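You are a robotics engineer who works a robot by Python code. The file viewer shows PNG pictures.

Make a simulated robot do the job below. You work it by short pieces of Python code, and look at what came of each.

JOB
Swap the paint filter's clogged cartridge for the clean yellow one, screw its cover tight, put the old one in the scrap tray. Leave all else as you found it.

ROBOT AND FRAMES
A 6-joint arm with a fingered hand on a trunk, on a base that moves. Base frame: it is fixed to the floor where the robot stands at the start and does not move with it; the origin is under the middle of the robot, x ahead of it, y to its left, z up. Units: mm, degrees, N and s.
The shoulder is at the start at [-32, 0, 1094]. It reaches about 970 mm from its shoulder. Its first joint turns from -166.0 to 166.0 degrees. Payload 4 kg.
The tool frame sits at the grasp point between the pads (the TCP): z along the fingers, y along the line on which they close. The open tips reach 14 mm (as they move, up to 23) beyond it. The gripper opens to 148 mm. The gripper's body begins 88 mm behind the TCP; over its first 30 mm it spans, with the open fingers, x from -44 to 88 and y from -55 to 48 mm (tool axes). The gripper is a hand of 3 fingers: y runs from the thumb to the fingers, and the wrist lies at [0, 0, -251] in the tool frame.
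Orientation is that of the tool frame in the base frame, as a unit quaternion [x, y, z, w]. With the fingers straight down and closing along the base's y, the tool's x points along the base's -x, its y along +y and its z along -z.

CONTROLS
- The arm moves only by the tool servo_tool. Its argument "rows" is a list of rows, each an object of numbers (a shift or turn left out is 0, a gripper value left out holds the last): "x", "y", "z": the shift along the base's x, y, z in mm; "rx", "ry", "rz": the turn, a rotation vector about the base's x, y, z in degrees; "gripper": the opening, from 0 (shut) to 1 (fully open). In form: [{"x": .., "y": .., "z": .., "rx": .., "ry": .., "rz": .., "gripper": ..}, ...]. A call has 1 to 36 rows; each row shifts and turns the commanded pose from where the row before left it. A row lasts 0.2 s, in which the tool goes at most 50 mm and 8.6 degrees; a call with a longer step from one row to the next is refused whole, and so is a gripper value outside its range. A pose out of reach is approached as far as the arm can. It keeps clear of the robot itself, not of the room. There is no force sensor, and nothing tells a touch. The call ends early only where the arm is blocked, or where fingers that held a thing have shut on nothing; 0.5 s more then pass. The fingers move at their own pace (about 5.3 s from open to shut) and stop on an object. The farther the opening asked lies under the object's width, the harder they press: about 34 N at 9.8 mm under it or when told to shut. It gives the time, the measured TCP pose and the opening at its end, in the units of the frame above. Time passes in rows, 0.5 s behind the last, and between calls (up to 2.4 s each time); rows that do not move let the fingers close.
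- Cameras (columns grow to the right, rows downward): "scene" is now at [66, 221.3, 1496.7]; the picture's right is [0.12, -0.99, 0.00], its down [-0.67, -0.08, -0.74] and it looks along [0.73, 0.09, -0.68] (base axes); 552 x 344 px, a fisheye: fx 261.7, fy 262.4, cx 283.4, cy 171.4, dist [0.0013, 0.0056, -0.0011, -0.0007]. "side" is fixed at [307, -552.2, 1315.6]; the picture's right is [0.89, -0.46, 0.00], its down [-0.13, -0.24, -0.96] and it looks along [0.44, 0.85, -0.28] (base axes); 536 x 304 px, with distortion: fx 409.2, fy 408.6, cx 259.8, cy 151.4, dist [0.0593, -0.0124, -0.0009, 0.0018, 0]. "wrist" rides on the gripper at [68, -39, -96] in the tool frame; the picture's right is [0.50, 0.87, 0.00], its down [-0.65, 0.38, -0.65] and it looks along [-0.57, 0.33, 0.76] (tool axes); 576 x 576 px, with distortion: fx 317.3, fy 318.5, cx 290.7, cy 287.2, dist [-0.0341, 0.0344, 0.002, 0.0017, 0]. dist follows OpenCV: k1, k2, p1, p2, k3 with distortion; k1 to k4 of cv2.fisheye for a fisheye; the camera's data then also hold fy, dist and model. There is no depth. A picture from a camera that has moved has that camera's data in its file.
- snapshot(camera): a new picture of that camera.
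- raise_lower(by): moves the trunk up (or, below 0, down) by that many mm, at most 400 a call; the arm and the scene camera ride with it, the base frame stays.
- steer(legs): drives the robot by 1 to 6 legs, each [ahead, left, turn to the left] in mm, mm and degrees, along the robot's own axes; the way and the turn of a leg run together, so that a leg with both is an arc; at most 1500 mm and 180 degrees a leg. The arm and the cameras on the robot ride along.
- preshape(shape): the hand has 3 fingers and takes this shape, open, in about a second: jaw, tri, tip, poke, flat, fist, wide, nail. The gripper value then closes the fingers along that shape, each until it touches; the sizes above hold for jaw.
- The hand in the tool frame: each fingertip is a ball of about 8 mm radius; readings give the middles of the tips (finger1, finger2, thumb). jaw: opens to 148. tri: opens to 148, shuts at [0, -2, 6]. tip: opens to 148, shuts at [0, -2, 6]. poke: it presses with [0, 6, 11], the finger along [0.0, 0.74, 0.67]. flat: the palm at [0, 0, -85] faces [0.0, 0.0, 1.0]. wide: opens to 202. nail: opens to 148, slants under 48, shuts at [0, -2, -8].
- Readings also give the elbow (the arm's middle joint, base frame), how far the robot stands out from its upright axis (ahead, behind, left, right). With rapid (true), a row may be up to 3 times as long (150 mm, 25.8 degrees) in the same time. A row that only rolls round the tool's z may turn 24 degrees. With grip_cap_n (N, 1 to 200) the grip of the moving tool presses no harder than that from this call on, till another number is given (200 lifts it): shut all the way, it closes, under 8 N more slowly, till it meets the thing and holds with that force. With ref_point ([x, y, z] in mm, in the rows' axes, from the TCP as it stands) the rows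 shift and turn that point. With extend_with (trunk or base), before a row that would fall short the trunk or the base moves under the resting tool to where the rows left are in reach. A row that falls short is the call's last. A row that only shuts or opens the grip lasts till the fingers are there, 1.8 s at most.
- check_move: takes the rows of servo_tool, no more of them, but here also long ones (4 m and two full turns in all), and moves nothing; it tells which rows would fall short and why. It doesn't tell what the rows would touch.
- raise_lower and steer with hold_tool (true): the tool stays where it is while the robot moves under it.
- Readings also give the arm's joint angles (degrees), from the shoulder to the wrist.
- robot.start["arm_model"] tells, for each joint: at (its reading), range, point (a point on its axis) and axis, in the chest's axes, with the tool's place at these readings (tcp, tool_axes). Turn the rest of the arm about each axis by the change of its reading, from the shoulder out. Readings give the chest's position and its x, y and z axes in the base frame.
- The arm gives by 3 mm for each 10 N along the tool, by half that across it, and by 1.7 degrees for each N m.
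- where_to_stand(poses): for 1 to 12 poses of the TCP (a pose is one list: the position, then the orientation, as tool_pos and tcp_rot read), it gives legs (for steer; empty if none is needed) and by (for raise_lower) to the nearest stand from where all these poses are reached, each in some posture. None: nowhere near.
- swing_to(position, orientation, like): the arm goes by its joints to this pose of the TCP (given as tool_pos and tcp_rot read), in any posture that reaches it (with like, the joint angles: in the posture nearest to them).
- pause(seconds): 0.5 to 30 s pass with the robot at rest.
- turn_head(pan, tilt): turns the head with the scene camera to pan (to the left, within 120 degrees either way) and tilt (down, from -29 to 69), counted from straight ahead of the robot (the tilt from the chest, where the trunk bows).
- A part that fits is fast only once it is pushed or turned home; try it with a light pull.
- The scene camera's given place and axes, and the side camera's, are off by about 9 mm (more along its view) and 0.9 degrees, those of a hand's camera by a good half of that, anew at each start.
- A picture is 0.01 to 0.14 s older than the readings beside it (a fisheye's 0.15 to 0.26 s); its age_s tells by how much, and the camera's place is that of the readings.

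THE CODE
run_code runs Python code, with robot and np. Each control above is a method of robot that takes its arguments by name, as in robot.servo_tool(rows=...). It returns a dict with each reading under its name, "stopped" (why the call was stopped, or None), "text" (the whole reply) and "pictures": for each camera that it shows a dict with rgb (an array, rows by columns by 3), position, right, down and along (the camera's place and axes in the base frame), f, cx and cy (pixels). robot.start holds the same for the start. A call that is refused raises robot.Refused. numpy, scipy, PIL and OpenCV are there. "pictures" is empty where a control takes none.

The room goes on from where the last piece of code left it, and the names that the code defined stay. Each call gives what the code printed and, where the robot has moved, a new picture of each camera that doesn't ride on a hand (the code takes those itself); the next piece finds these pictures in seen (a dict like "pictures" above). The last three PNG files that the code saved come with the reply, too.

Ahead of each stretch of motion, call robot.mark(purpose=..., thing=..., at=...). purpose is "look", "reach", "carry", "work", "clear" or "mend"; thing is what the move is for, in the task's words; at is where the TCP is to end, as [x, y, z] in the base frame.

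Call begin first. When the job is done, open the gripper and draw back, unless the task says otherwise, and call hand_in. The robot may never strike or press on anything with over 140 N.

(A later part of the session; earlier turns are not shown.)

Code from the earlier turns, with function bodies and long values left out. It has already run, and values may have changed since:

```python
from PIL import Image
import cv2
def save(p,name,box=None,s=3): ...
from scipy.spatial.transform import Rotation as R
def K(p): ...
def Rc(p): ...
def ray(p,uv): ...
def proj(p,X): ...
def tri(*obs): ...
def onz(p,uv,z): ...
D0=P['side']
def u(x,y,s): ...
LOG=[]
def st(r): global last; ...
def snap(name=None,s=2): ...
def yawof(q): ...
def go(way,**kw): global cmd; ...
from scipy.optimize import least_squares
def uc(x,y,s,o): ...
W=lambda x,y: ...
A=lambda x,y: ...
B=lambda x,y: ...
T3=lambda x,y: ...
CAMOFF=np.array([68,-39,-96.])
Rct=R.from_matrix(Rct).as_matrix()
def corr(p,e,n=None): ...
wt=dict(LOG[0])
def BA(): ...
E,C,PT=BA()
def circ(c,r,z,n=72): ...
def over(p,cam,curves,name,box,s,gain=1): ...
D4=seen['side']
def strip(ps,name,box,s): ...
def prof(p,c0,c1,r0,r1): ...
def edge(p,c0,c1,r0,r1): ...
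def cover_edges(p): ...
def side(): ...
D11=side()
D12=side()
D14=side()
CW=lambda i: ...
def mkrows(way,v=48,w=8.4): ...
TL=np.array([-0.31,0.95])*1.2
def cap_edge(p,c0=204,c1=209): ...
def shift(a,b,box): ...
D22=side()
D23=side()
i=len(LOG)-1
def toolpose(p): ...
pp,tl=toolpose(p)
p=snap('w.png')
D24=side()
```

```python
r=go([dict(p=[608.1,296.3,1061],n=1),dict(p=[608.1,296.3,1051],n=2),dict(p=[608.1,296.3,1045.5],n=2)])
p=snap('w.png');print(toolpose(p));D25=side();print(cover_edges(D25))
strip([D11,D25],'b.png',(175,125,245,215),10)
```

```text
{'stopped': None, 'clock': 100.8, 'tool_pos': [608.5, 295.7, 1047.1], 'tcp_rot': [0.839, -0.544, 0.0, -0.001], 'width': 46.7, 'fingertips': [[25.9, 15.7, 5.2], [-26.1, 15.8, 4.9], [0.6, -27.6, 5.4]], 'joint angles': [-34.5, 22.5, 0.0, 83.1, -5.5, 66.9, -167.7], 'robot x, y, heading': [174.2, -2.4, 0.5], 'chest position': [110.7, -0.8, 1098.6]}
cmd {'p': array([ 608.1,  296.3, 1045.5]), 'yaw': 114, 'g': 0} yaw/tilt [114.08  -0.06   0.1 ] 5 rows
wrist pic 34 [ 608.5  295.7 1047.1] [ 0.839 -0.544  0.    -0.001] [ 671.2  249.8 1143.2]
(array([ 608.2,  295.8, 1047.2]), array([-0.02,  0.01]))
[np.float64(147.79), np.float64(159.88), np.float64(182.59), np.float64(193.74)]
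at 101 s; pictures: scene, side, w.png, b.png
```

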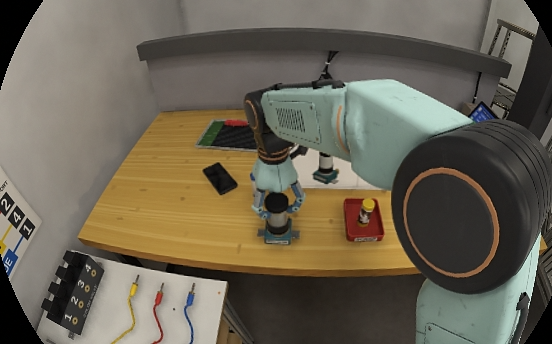

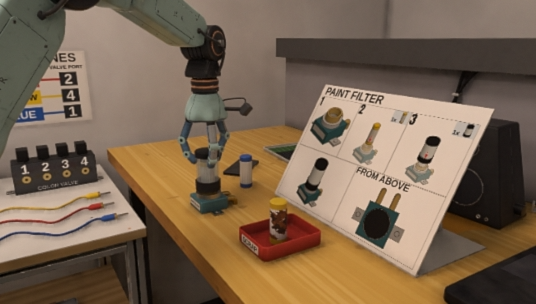

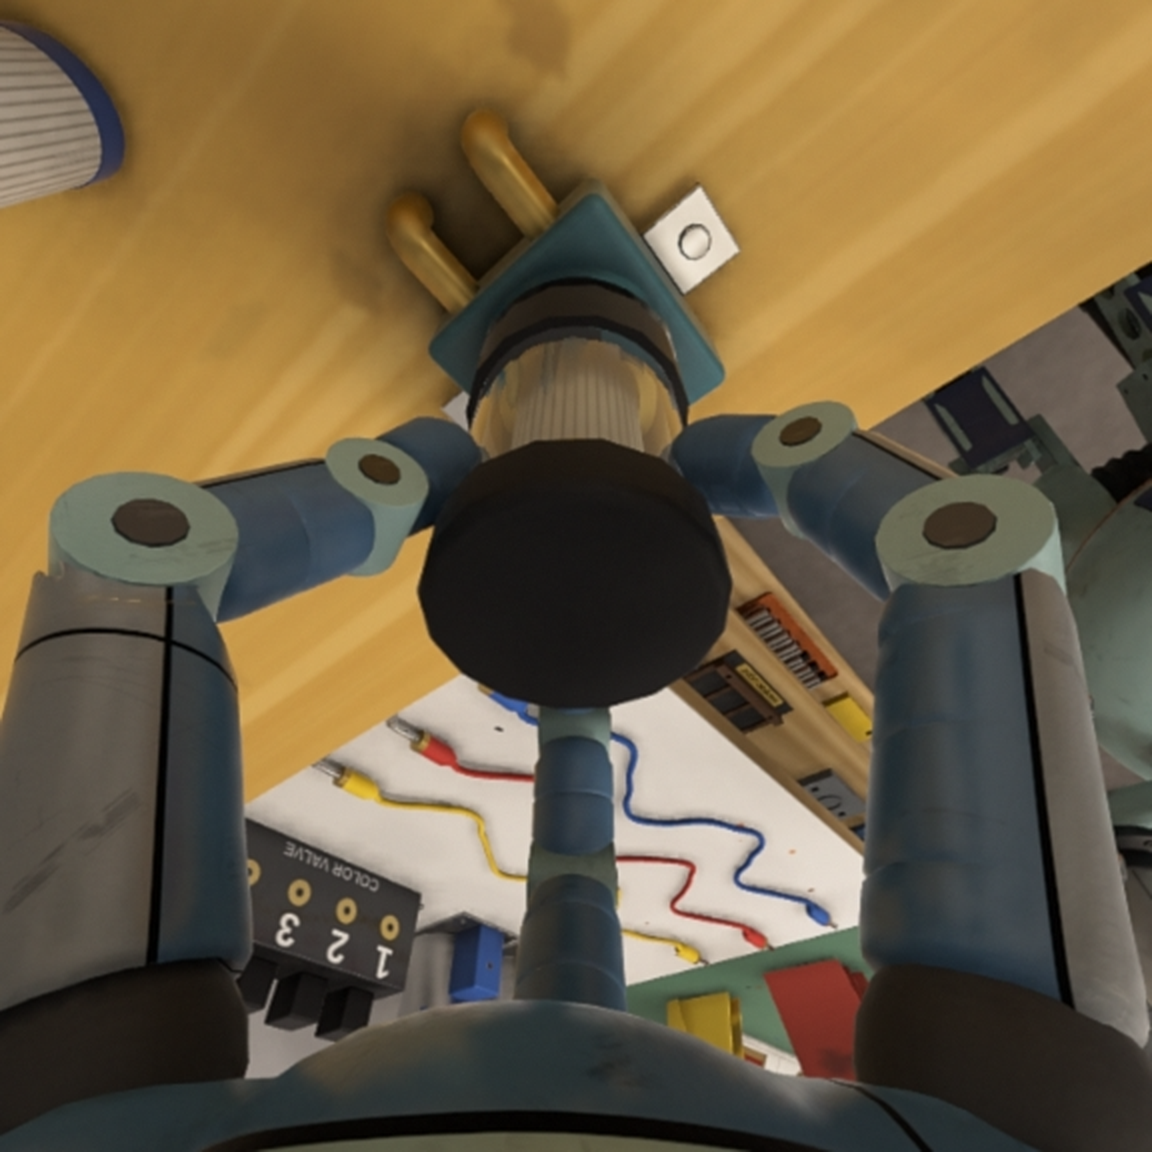

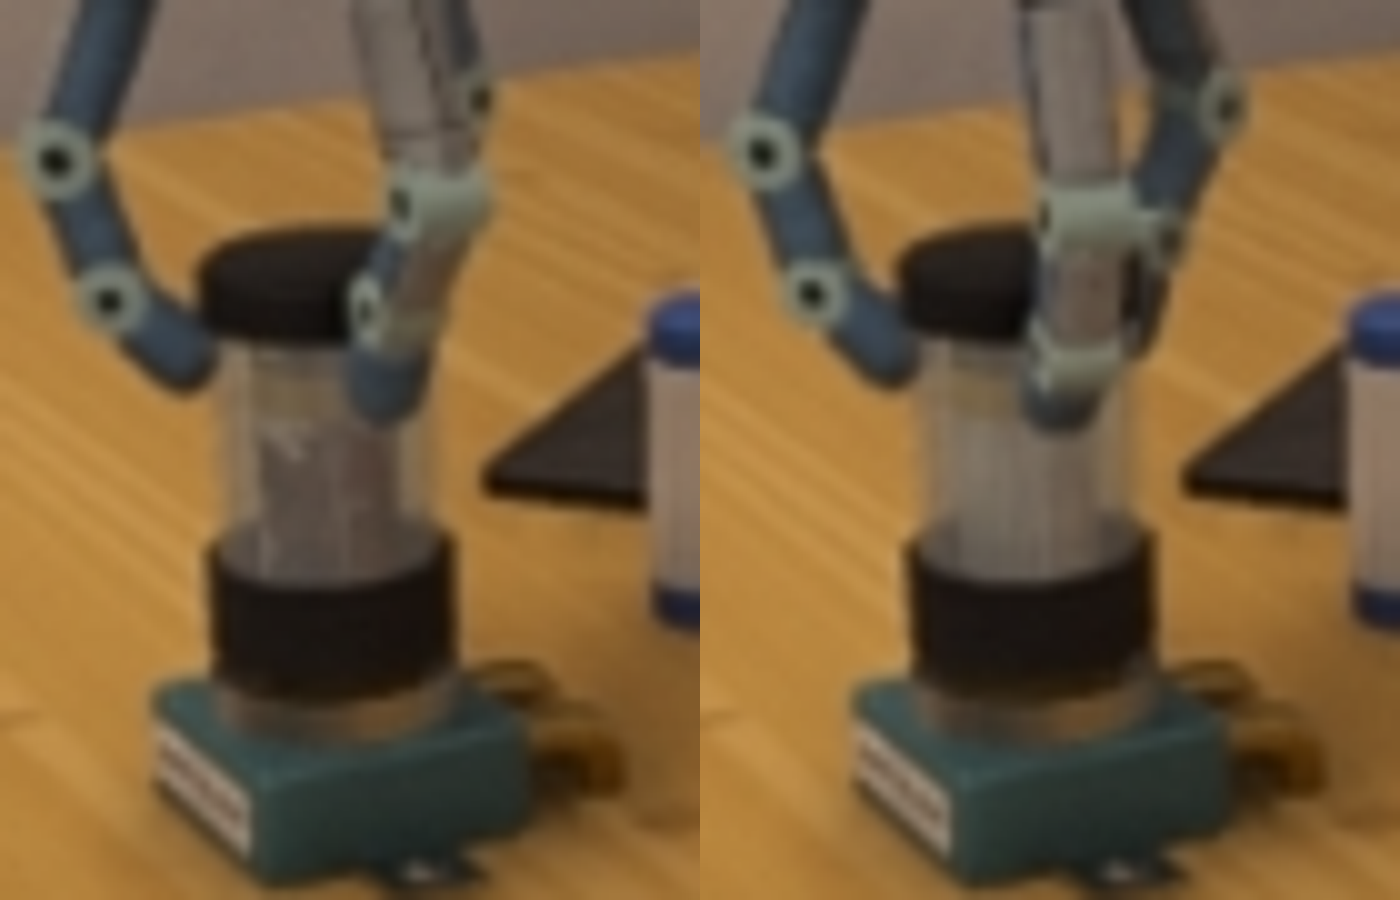

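```python
robot.mark(purpose='work',thing="paint filter's cover",at=[607,295,1042])
Fc=np.array([607.3,295.3])
def ecc(y,z,e=1.0): return dict(p=[*(Fc+e*np.array([np.cos(np.radians(y-60)),np.sin(np.radians(y-60))])),z],yaw=y)
r=go([ecc(66,1044.8),ecc(18,1044.1),ecc(-30,1043.5,.3),dict(yaw=-222,w=16)])
p=snap('w.png');print(toolpose(p));D26=side();print(cover_edges(D26))
strip([D25,D26,D4],'b.png',(180,135,240,220),9)
```

```text
{'stopped': None, 'clock': 107.4, 'tool_pos': [608.0, 296.7, 1045.8], 'tcp_rot': [0.935, -0.356, 0.0, -0.003], 'width': 46.7, 'fingertips': [[24.9, 16.2, 4.5], [-26.1, 15.8, 4.9], [0.6, -27.6, 5.4]], 'joint angles': [-34.4, 22.4, 0.0, 83.6, -5.3, 66.3, 168.0], 'robot x, y, heading': [174.2, -2.4, 0.5], 'chest position': [110.8, -0.3, 1098.6]}
cmd {'p': array([ 607.3,  295. , 1043.5]), 'yaw': -222, 'g': 0} yaw/tilt [138.31  -0.12   0.32] 30 rows
wrist pic 35 [ 608.   296.7 1045.8] [ 0.935 -0.356  0.    -0.003] [ 683.5  279.6 1140. ]
(array([ 607.4,  296.4, 1044.9]), array([-0.29,  0.09]))
[np.float64(148.35), np.float64(160.43), np.float64(183.3), np.float64(194.31)]
at 107 s; pictures: scene, side, w.png, b.png
```

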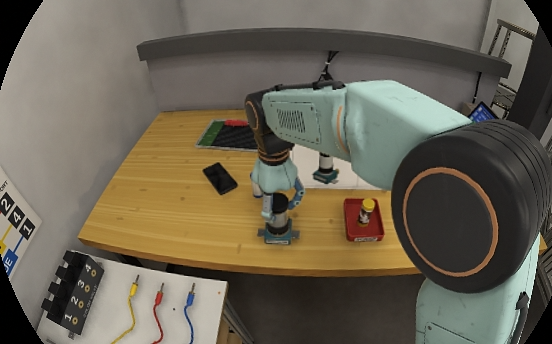

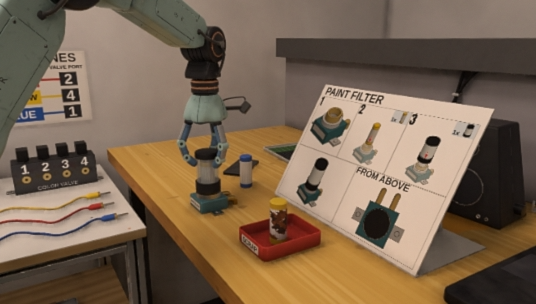

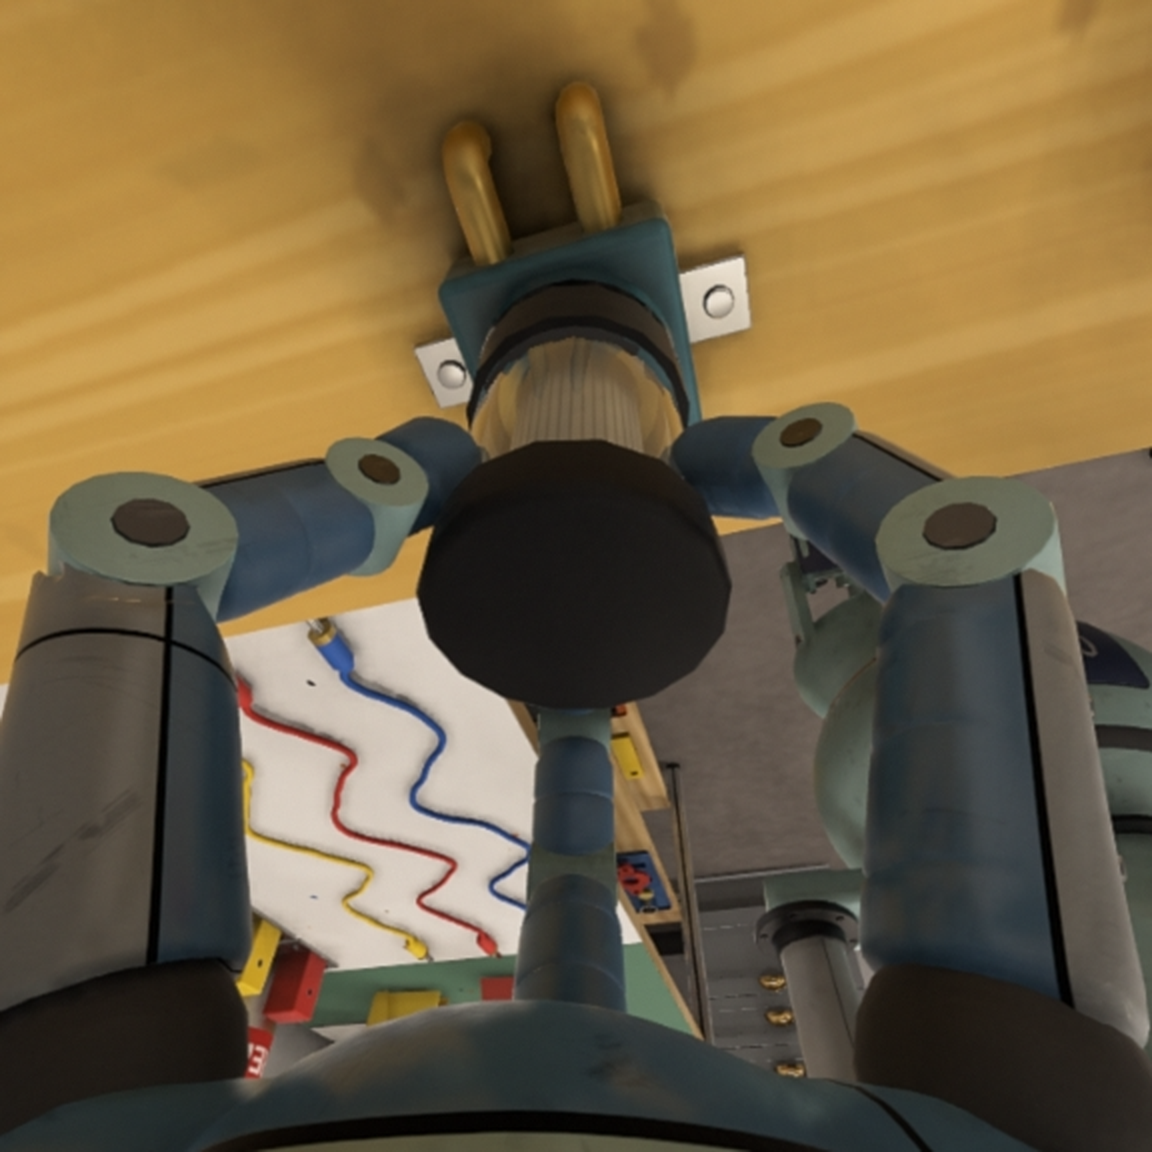

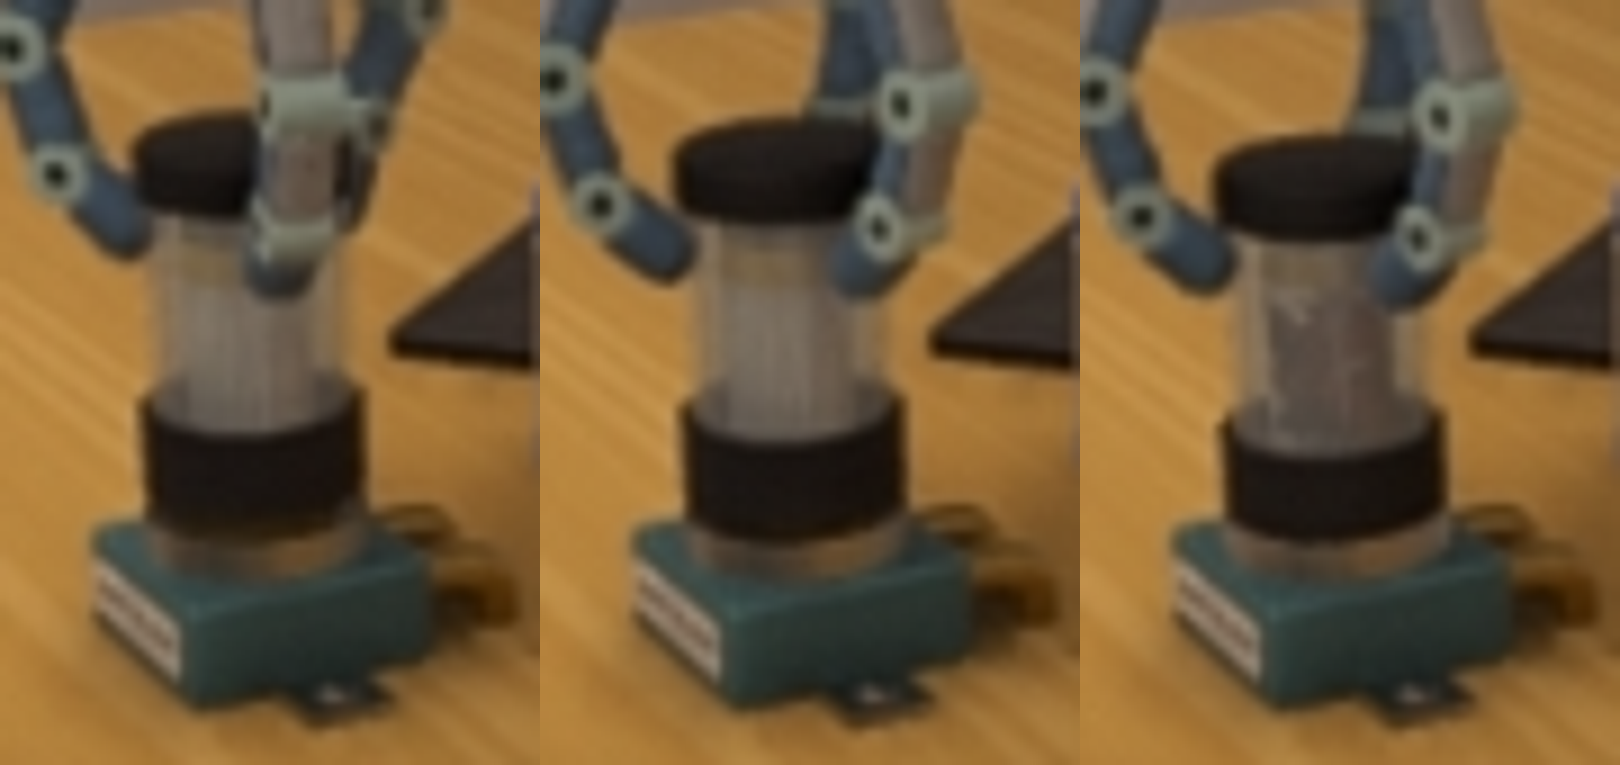

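```python
r=go([dict(p=[607.1,295.3,1045],n=1),dict(g=.44),dict(yaw=114,w=24),dict(g=0),dict(p=[607.1,295.3,1043.3],yaw=98),dict(yaw=-222,w=20)])
p=snap();print(toolpose(p));D27=side();e=cover_edges(D27);print(e)
if 183.85<e[2]<184.2 and not r['stopped']:
    r=go([dict(g=.44),dict(yaw=114,w=24),dict(g=0),dict(p=[607.1,295.3,1041.5],yaw=98),dict(yaw=-222,w=20)])
    p=snap();print(toolpose(p));D28=side();print(cover_edges(D28))
save(p,'w.png',s=2)
strip([D27,side(),D4],'b.png',(180,135,240,220),9)
```

```text
{'stopped': None, 'clock': 117.1, 'tool_pos': [605.8, 295.8, 1042.0], 'tcp_rot': [0.934, -0.356, 0.0, 0.0], 'width': 46.4, 'fingertips': [[26.5, 15.5, 5.0], [-24.7, 14.8, 5.3], [-0.8, -29.0, 5.2]], 'joint angles': [-34.5, 22.6, 0.0, 83.8, -5.5, 66.3, 168.2], 'robot x, y, heading': [174.2, -2.4, 0.5], 'chest position': [110.8, -0.3, 1098.6]}
cmd {'p': array([ 607.1,  295.3, 1043.3]), 'yaw': -222, 'g': 0} yaw/tilt [138.27   0.    -0.  ] 35 rows
wrist pic 36 [ 605.8  295.8 1042. ] [ 0.934 -0.356  0.     0.   ] [ 683.1  280.6 1137.4]
(array([ 606. ,  296.2, 1041.8]), array([ 0.02, -0.07]))
[np.float64(149.17), np.float64(161.05), np.float64(183.93), np.float64(194.47)]
{'stopped': None, 'clock': 126.6, 'tool_pos': [607.5, 296.3, 1040.4], 'tcp_rot': [0.933, -0.359, 0.0, -0.003], 'width': 45.8, 'fingertips': [[27.3, 16.1, 4.8], [-26.3, 14.4, 5.4], [-0.8, -29.0, 5.2]], 'joint angles': [-34.4, 22.4, 0.0, 84.4, -5.3, 65.3, 168.4], 'robot x, y, heading': [174.2, -2.4, 0.5], 'chest position': [110.9, -0.1, 1098.6]}
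cmd {'p': array([ 607.1,  295.3, 1041.5]), 'yaw': -222, 'g': 0} yaw/tilt [137.91  -0.12   0.32] 34 rows
wrist pic 37 [ 607.5  296.3 1040.4] [ 0.933 -0.359  0.    -0.003] [ 684.1  279.8 1135.9]
(array([ 607.7,  296.7, 1040. ]), array([-0.35,  0.19]))
[np.float64(150.02), np.float64(161.65), np.float64(184.59), np.float64(194.55)]
at 127 s; pictures: scene, side, w.png, b.png
```

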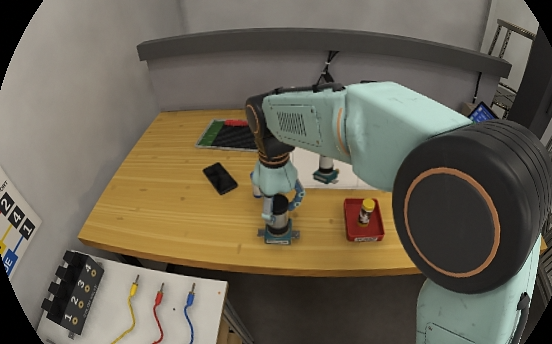

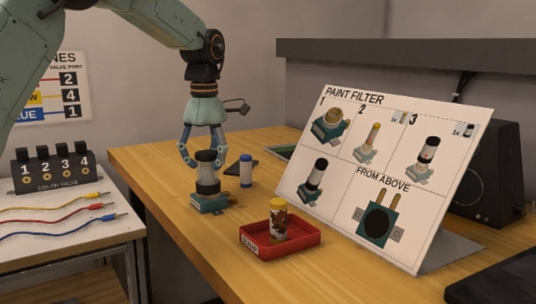

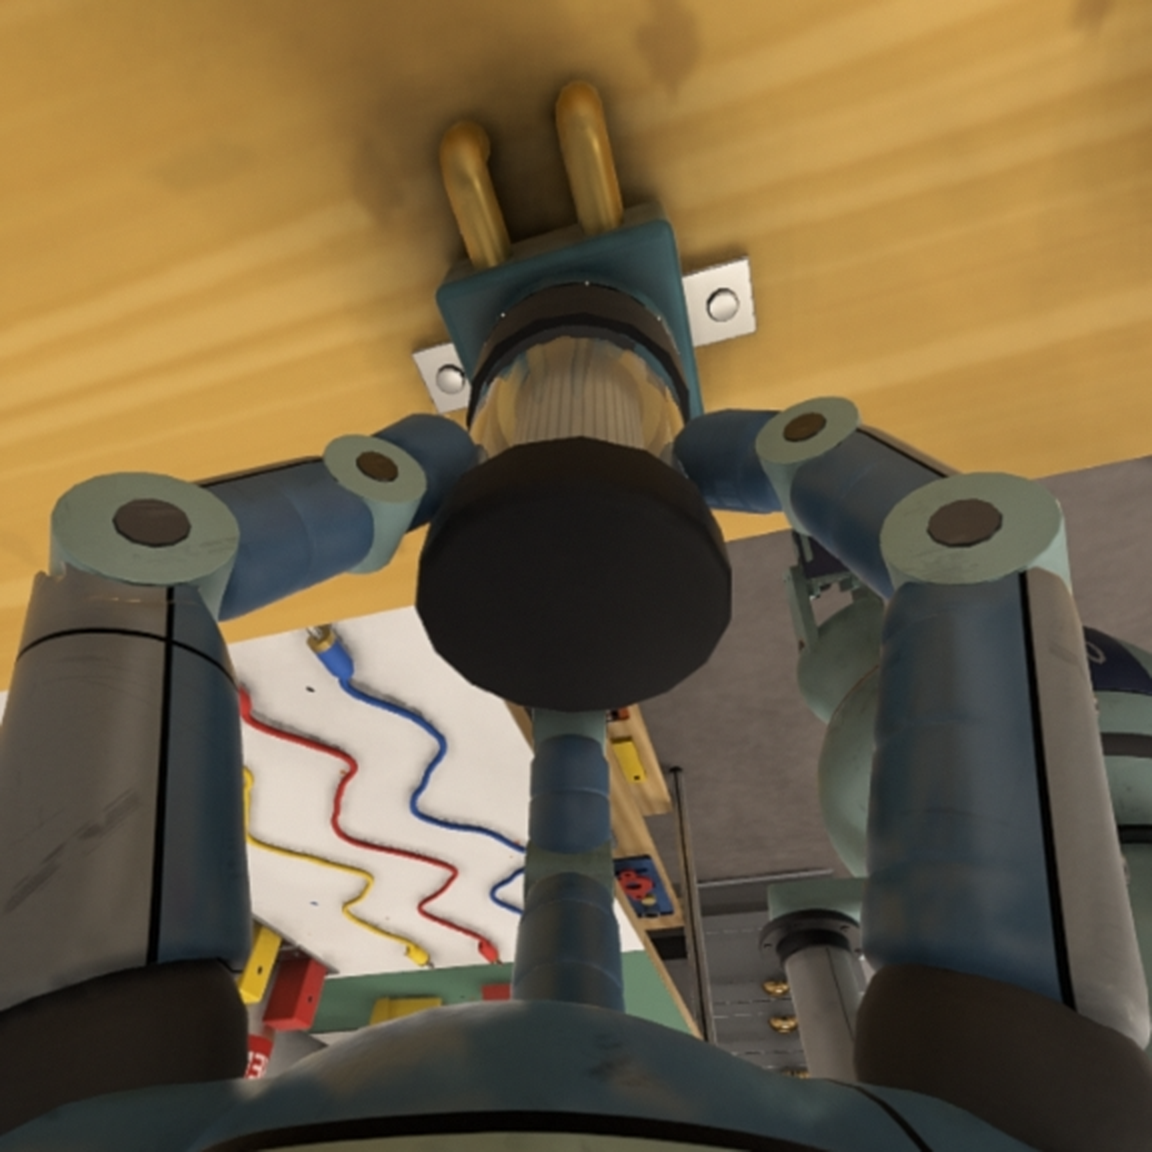

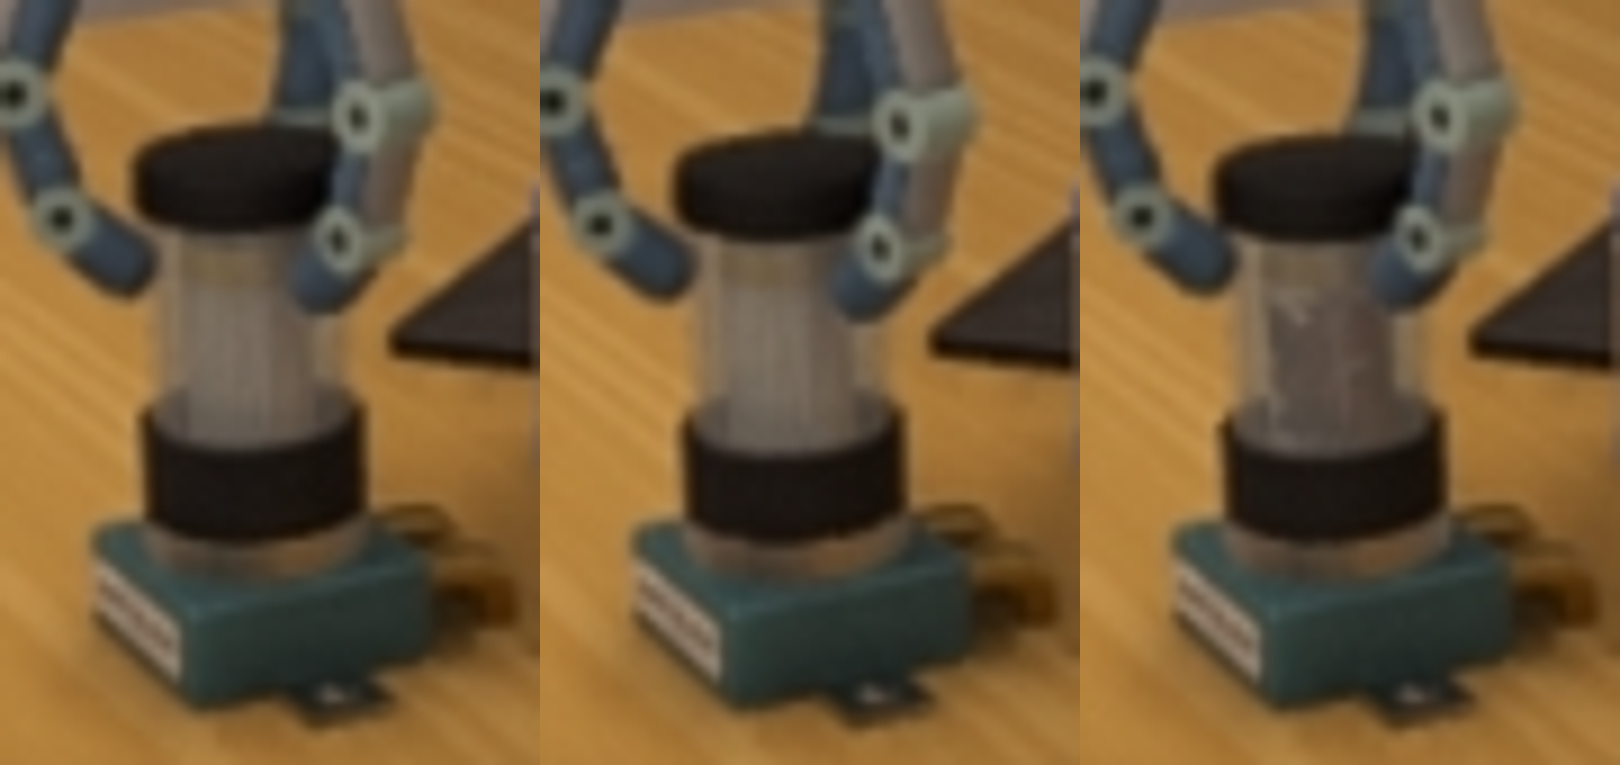

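```python
from scipy.ndimage import map_coordinates
WT=corr(wt,E['w'])
def phase(p,n=16,dbg=False):
    g=p['rgb'].astype(float).max(2);c=np.array([285.,288.]);pts=[]
    for a in np.radians(np.r_[np.arange(0,72,1.),np.arange(108,181,1.),np.arange(232,309,1.)]):
        rr=np.arange(50,92,.1);xy=c+rr[:,None]*[np.cos(a),np.sin(a)]
        v=map_coordinates(g,[xy[:,1],xy[:,0]],order=1)
        k=np.argmax(v>np.median(v[:60])+32)
        if k<30 or k>len(v)-25: continue
        lo=v[k-25];hi=v[k+20]
        if hi-lo<35: continue
        j=k-25+np.argmax(v[k-25:]>(lo+hi)/2)
        o,d=ray(WT,xy[j]);z=-13 if a<3.3 else -4.5
        pts.append([*(o+d*(z-o[2])/d[2])[:2],a>3.3])
    pts=np.array(pts);out=[]
    th=np.arctan2(pts[:,1],pts[:,0]);rr=np.hypot(pts[:,0],pts[:,1]);m=pts[:,2]
    Bm=np.c_[np.cos(n*th),np.sin(n*th),m,1-m,m*np.cos(th),m*np.sin(th),(1-m)*np.cos(th),(1-m)*np.sin(th),(1-m)*np.cos(2*th),(1-m)*np.sin(2*th)]
    s=least_squares(lambda x:Bm@x-rr,np.linalg.lstsq(Bm,rr,rcond=None)[0],loss='cauchy',f_scale=.15).x
    return round(float(np.degrees(np.arctan2(s[1],s[0]))/n%(360/n)),1),round(float(np.hypot(*s[:2])),2),len(pts)
print([(n,phase(LOG[31],n)) for n in (12,14,15,16,18,20)])
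for i in list(range(4,16))+list(range(31,38)): print(i,phase(LOG[i]))
strip([LOG[35],LOG[36],LOG[37]],'a.png',(190,120,380,460),3)
```

```text
[(12, (15.0, 0.03, 222)), (14, (7.6, 0.14, 222)), (15, (4.9, 0.16, 222)), (16, (10.1, 0.1, 222)), (18, (17.8, 0.12, 222)), (20, (11.8, 0.1, 222))]
4 (12.5, 0.04, 220)
5 (2.3, 0.04, 188)
6 (20.4, 0.04, 219)
7 (12.0, 0.02, 219)
8 (2.2, 0.02, 210)
9 (6.0, 0.02, 222)
10 (6.2, 0.05, 212)
11 (4.0, 0.11, 219)
12 (5.0, 0.11, 219)
13 (5.5, 0.1, 220)
14 (5.1, 0.09, 216)
15 (1.6, 0.07, 218)
31 (10.1, 0.1, 222)
32 (9.2, 0.11, 214)
33 (9.4, 0.1, 209)
34 (10.7, 0.1, 210)
35 (11.2, 0.12, 221)
36 (8.4, 0.11, 222)
37 (5.4, 0.09, 222)
at 127 s; pictures: a.png
```

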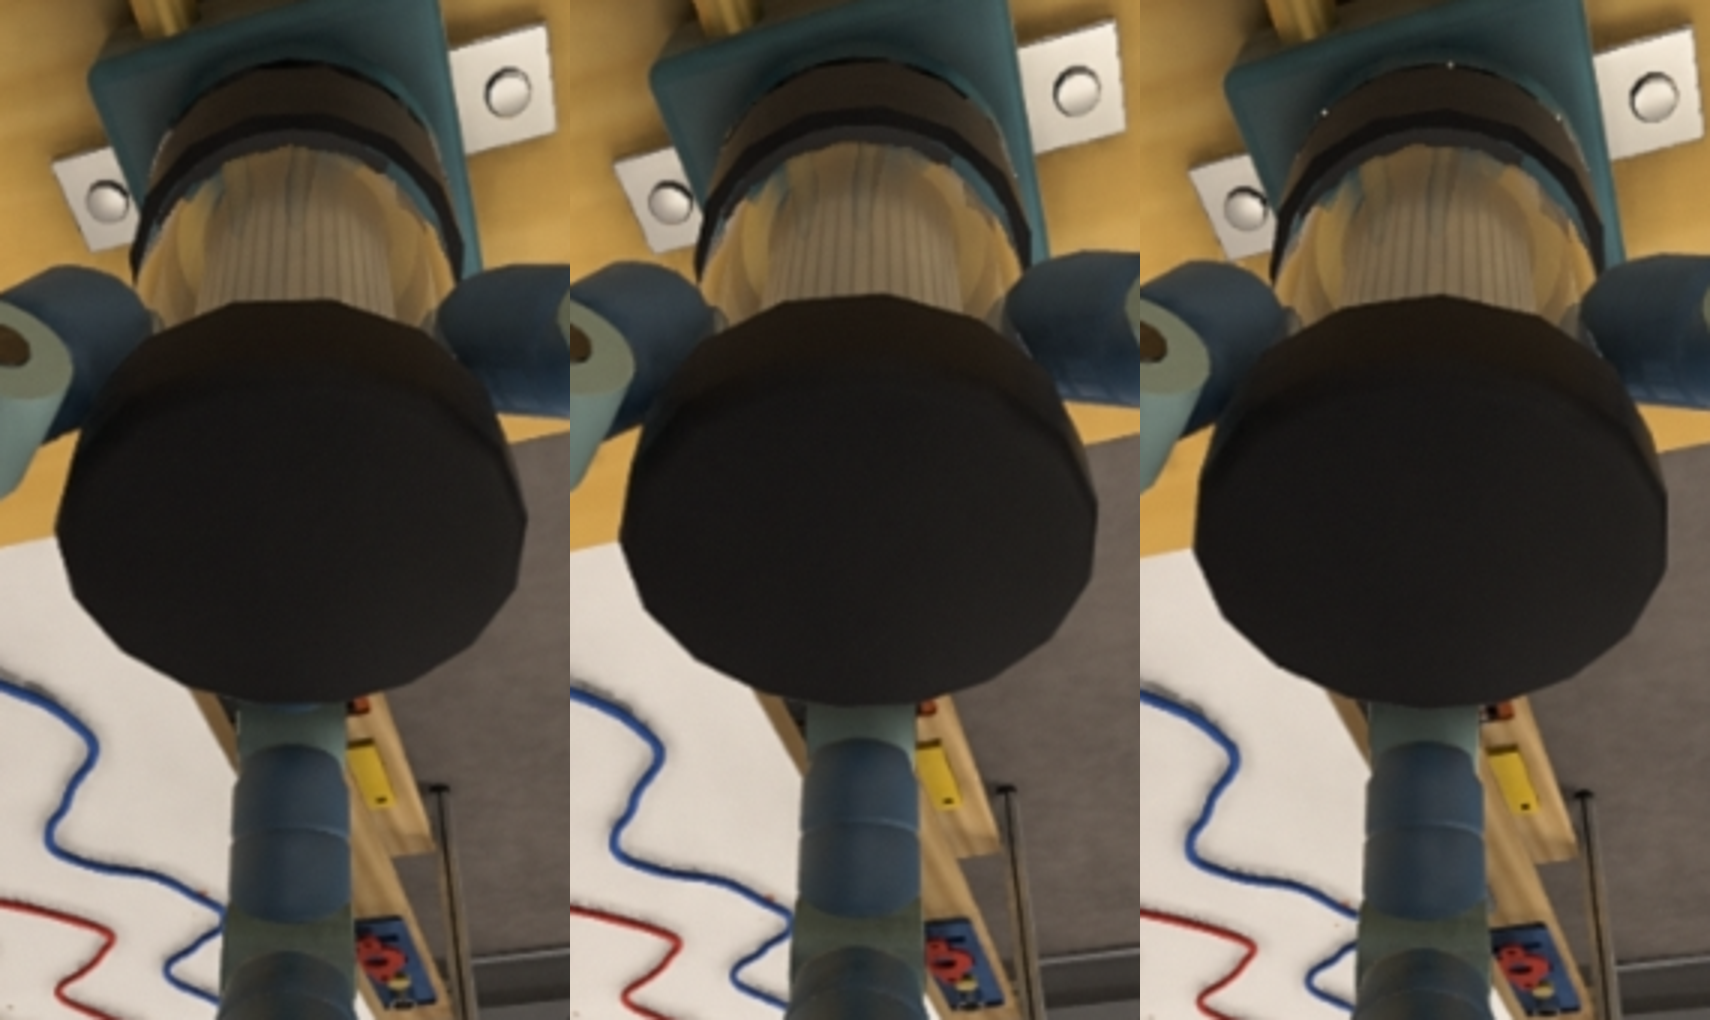

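```python
def outline(p):
    g=p['rgb'].astype(float).max(2);c=np.array([285.,288.]);out=[]
    for a in np.radians(np.arange(0,360,1.)):
        rr=np.arange(50,92,.1);xy=c+rr[:,None]*[np.cos(a),np.sin(a)]
        v=map_coordinates(g,[xy[:,1],xy[:,0]],order=1);out.append(rr[np.argmax(v>68)])
    return np.array(out)
r=go([dict(g=.44),dict(yaw=-30,w=24),dict(g=0)])
pa=snap()
r=go([dict(p=[607.1,295.3,1041],yaw=-110)])
pb=snap();D29=side();print(cover_edges(D29))
strip([pa,pb],'a.png',(170,120,400,460),3)
```

```text
{'stopped': None, 'clock': 131.1, 'tool_pos': [607.1, 296.6, 1041.2], 'tcp_rot': [0.258, 0.966, 0.0, 0.001], 'width': 46.6, 'fingertips': [[24.5, 14.8, 5.2], [-26.5, 15.0, 5.2], [0.0, -29.7, 5.4]], 'joint angles': [-34.5, 22.6, 0.0, 84.2, -5.7, 65.8, -23.5], 'robot x, y, heading': [174.2, -2.4, 0.5], 'chest position': [110.7, -0.6, 1098.5]}
cmd {'p': array([ 607.1,  295.3, 1041.5]), 'yaw': -30, 'g': 0} yaw/tilt [-29.91  -0.11  -0.03] 10 rows
wrist pic 38 [ 607.1  296.6 1041.2] [0.258 0.966 0.    0.001] [ 527.7  296.4 1135.8]
{'stopped': None, 'clock': 133.5, 'tool_pos': [607.2, 296.1, 1040.7], 'tcp_rot': [0.815, 0.58, 0.0, 0.0], 'width': 46.5, 'fingertips': [[27.9, 12.5, 4.6], [-23.9, 17.2, 4.7], [0.0, -29.7, 5.4]], 'joint angles': [-34.5, 22.7, 0.0, 84.1, -5.6, 65.9, 55.8], 'robot x, y, heading': [174.2, -2.5, 0.5], 'chest position': [110.7, -0.9, 1098.5]}
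cmd {'p': array([ 607.1,  295.3, 1041. ]), 'yaw': -110, 'g': 0} yaw/tilt [-109.12    0.     -0.  ] 10 rows
wrist pic 39 [ 607.2  296.1 1040.7] [0.815 0.58  0.    0.   ] [ 591.9  371.1 1135.1]
[np.float64(150.2), np.float64(161.68), np.float64(184.73), np.float64(194.49)]
at 134 s; pictures: scene, side, a.png
```

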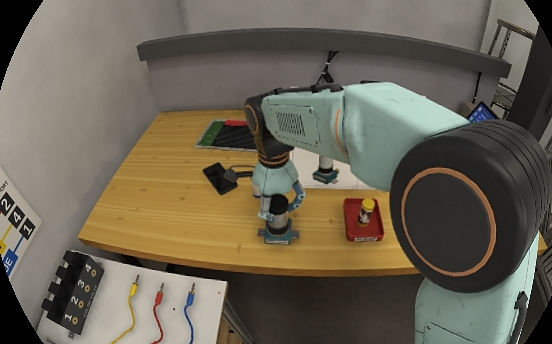

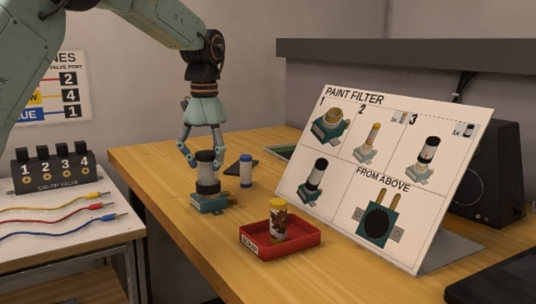

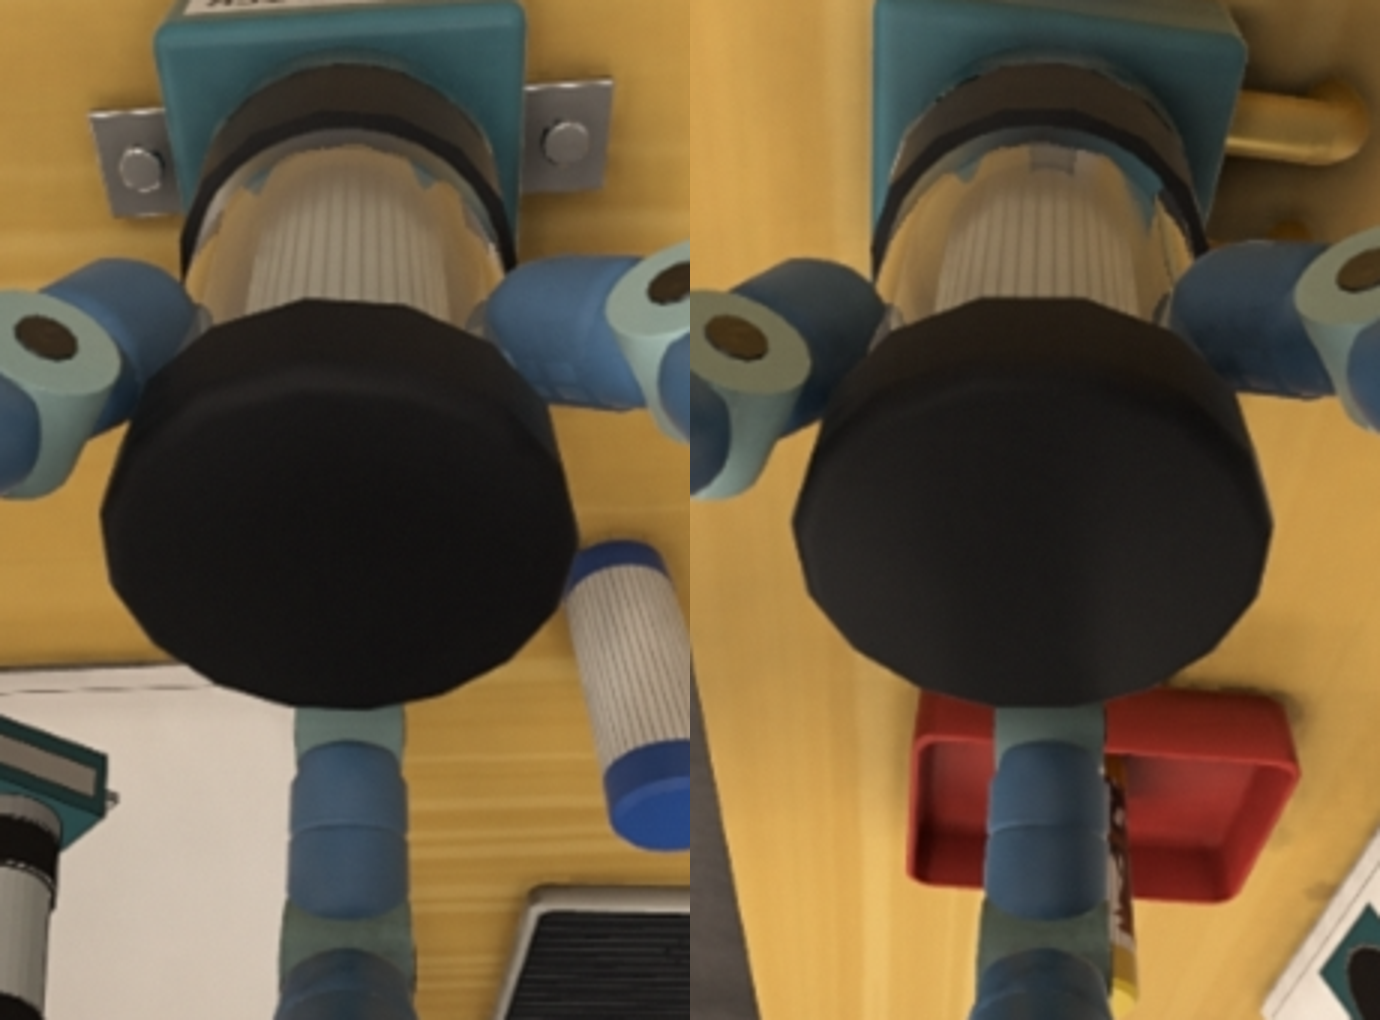

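```python
r=go([dict(yaw=-142,w=6.5)])
pc=snap();D30=side();print(cover_edges(D30))
strip([pb,pc],'a.png',(170,120,400,460),3)
def topview(i,zt=1054.,s=8):
    cam=CW(i);tp,_=toolpose(LOG[i])
    g=np.arange(-36*s,36*s)/s;X,Y=np.meshgrid(g,-g)
    Rt=Rc(LOG[i]).T@Rct;c=LOG[i]['position']-Rt@CAMOFF
    Pw=np.c_[X.ravel()+c[0],Y.ravel()+c[1],np.full(X.size,c[2]+zt-1041)]
    uv=proj(cam,Pw).astype(np.float32).reshape(*X.shape,2)
    return cv2.remap(LOG[i]['rgb'],uv[...,0],uv[...,1],cv2.INTER_CUBIC)
Image.fromarray(np.hstack([topview(i) for i in (38,39,40)])).save('b.png')
```

```text
{'stopped': None, 'clock': 135.0, 'tool_pos': [605.7, 296.5, 1038.8], 'tcp_rot': [0.94, 0.341, -0.001, -0.001], 'width': 44.3, 'fingertips': [[30.8, 1.8, 3.7], [-14.6, 28.6, 2.6], [0.2, -27.9, 4.4]], 'joint angles': [-34.5, 22.6, 0.0, 84.5, -5.3, 65.6, 86.5], 'robot x, y, heading': [174.2, -2.4, 0.5], 'chest position': [110.4, -0.5, 1098.5]}
cmd {'p': array([ 607.1,  295.3, 1041. ]), 'yaw': -142, 'g': 0} yaw/tilt [-140.12    0.15    0.07] 5 rows
wrist pic 40 [ 605.7  296.5 1038.8] [ 0.94   0.341 -0.001 -0.001] [ 632.8  368.8 1134.5]
[np.float64(150.31), np.float64(161.62), np.float64(184.7), np.float64(194.51)]
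at 135 s; pictures: scene, side, a.png, b.png
```

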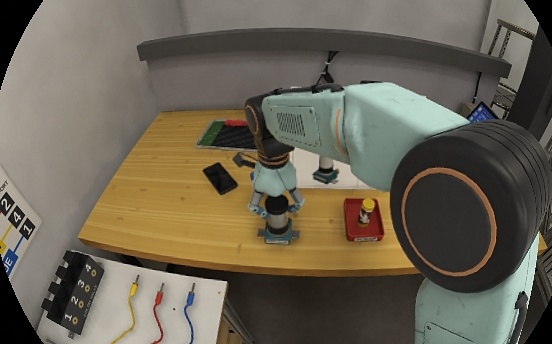

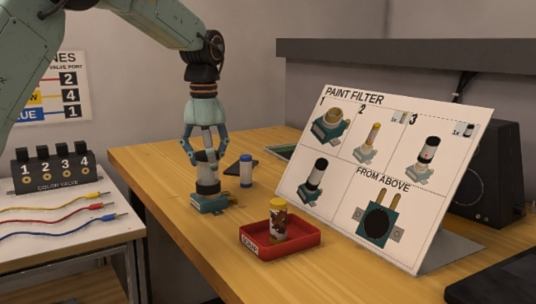

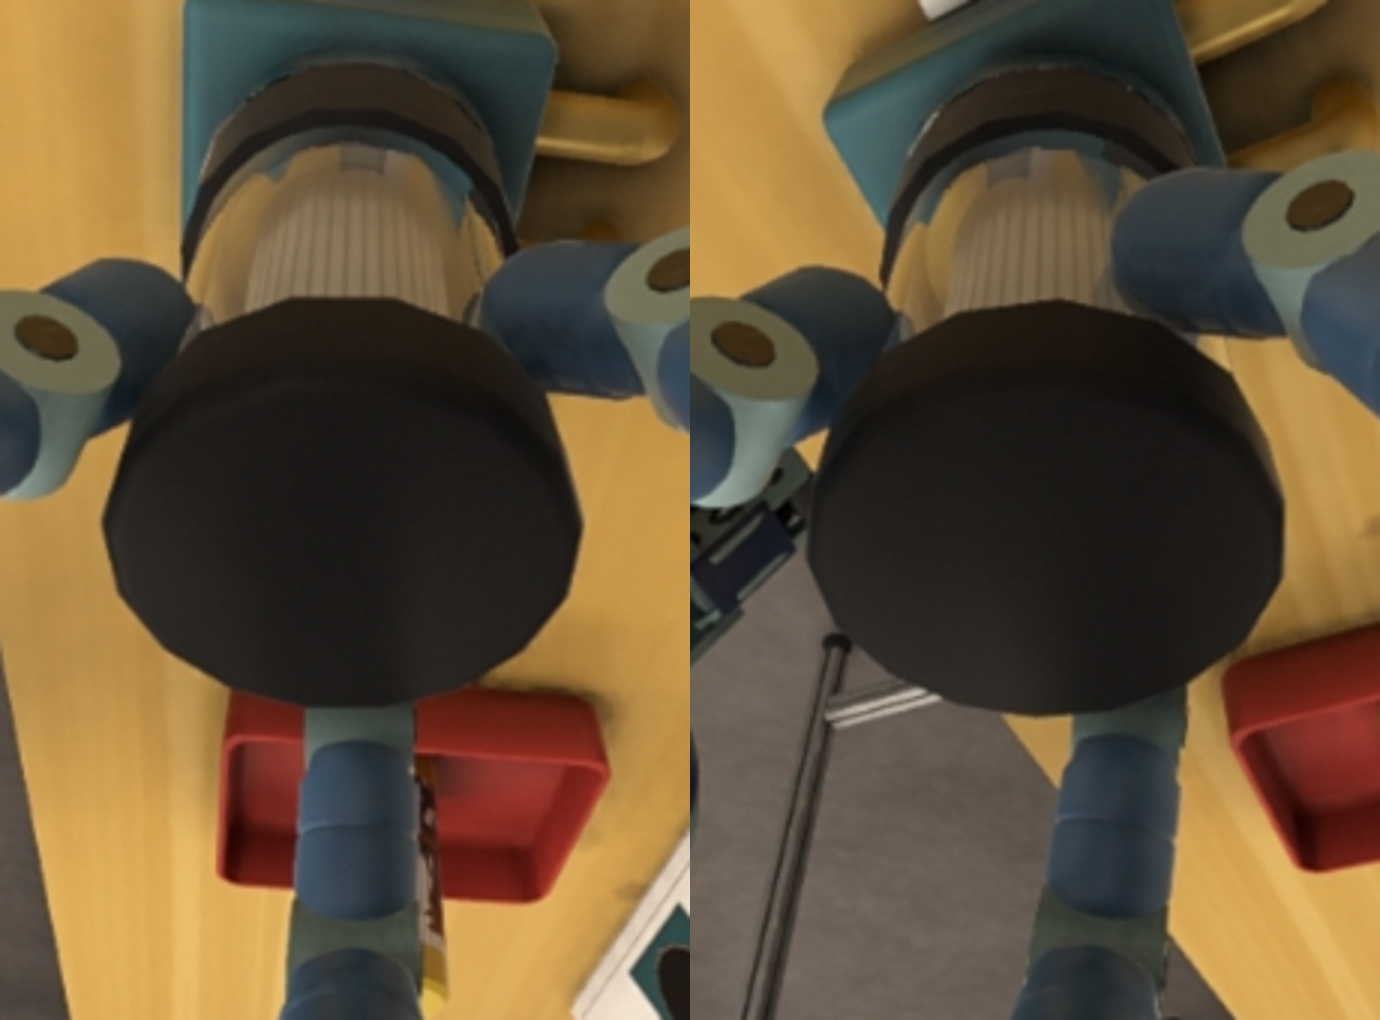

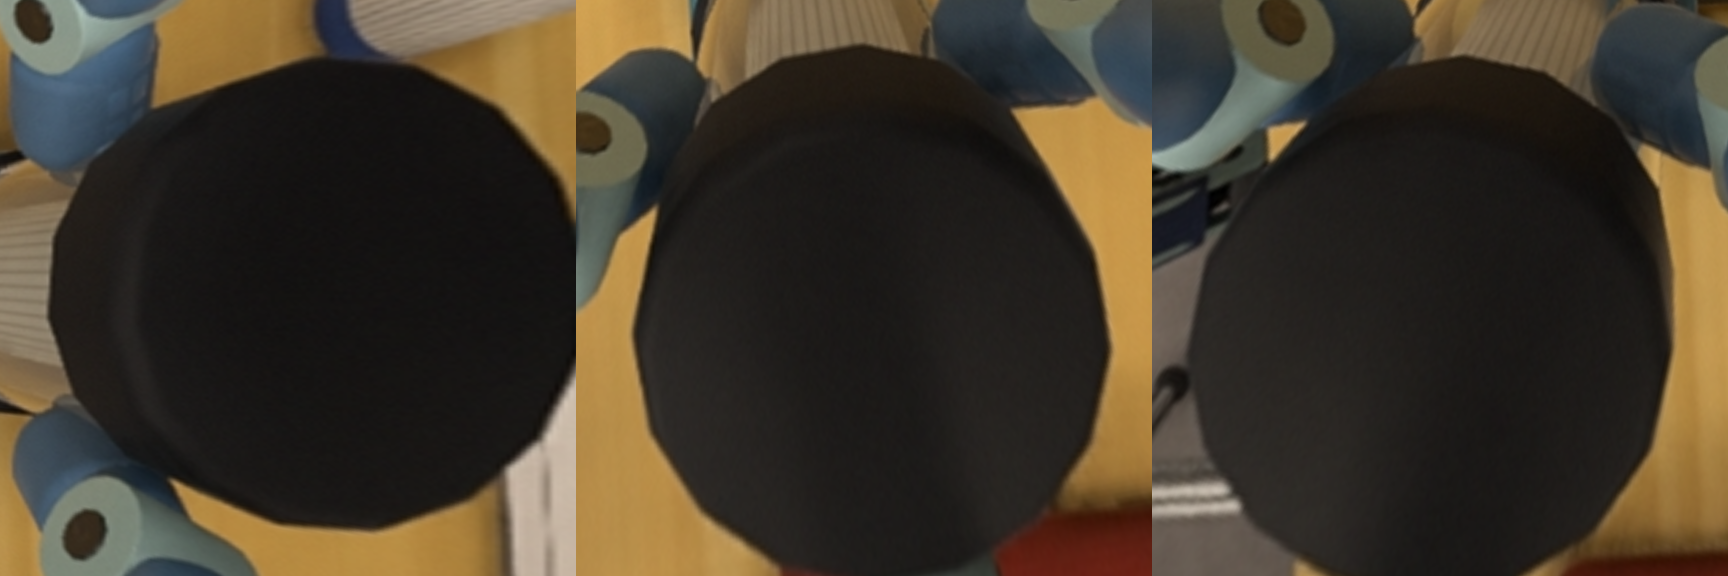

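```python
robot.mark(purpose='clear',thing="paint filter's cover",at=[520,200,1180])
r=go([dict(g=.55),dict(p=[607,295,1090],n=3,g=.65),dict(p=[590,277,1130],n=2,g=.73),dict(p=[520,200,1180],n=6,g=1.0)])
snap('w.png');D31=side();print(cover_edges(D31),cover_edges(D0))
strip([D0,D31],'a.png',(170,135,340,275),5)
S31=robot.snapshot(camera='scene')['pictures']['scene']
for n,b in dict(blue=(236,150,257,192),tray=(236,235,300,265),poster=(320,90,490,180),cap=(190,145,224,161)).items(): print(n,shift(D0,D31,b))
```

```text
{'stopped': None, 'clock': 138.7, 'tool_pos': [519.9, 202.1, 1180.0], 'tcp_rot': [0.946, 0.325, 0.002, -0.002], 'width': 147.5, 'fingertips': [[71.3, 40.8, 6.5], [-71.1, 40.9, 5.7], [-0.4, -81.3, 6.4]], 'joint angles': [-31.9, -1.0, 0.0, 94.7, -4.7, 78.4, 84.6], 'robot x, y, heading': [174.2, -2.4, 0.5], 'chest position': [110.7, -0.5, 1098.5]}
cmd {'p': array([ 520.,  200., 1180.]), 'yaw': -142, 'g': 1.0} yaw/tilt [-142.08   -0.14    0.29] 12 rows
wrist pic 41 [ 519.9  202.1 1180. ] [ 0.946  0.325  0.002 -0.002] [ 548.9  274.9 1273.8]
[np.float64(150.16), np.float64(161.74), np.float64(184.68), np.float64(194.5)] [np.float64(150.21), np.float64(161.69), np.float64(185.01), np.float64(194.54)]
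blue (array([-0.01,  0.03]), 0.997)
tray (array([-0.11, -0.12]), 0.958)
poster (array([ 0.  , -0.01]), 0.998)
cap (array([ 0.03, -0.04]), 0.999)
at 139 s; pictures: scene, side, w.png, a.png
```

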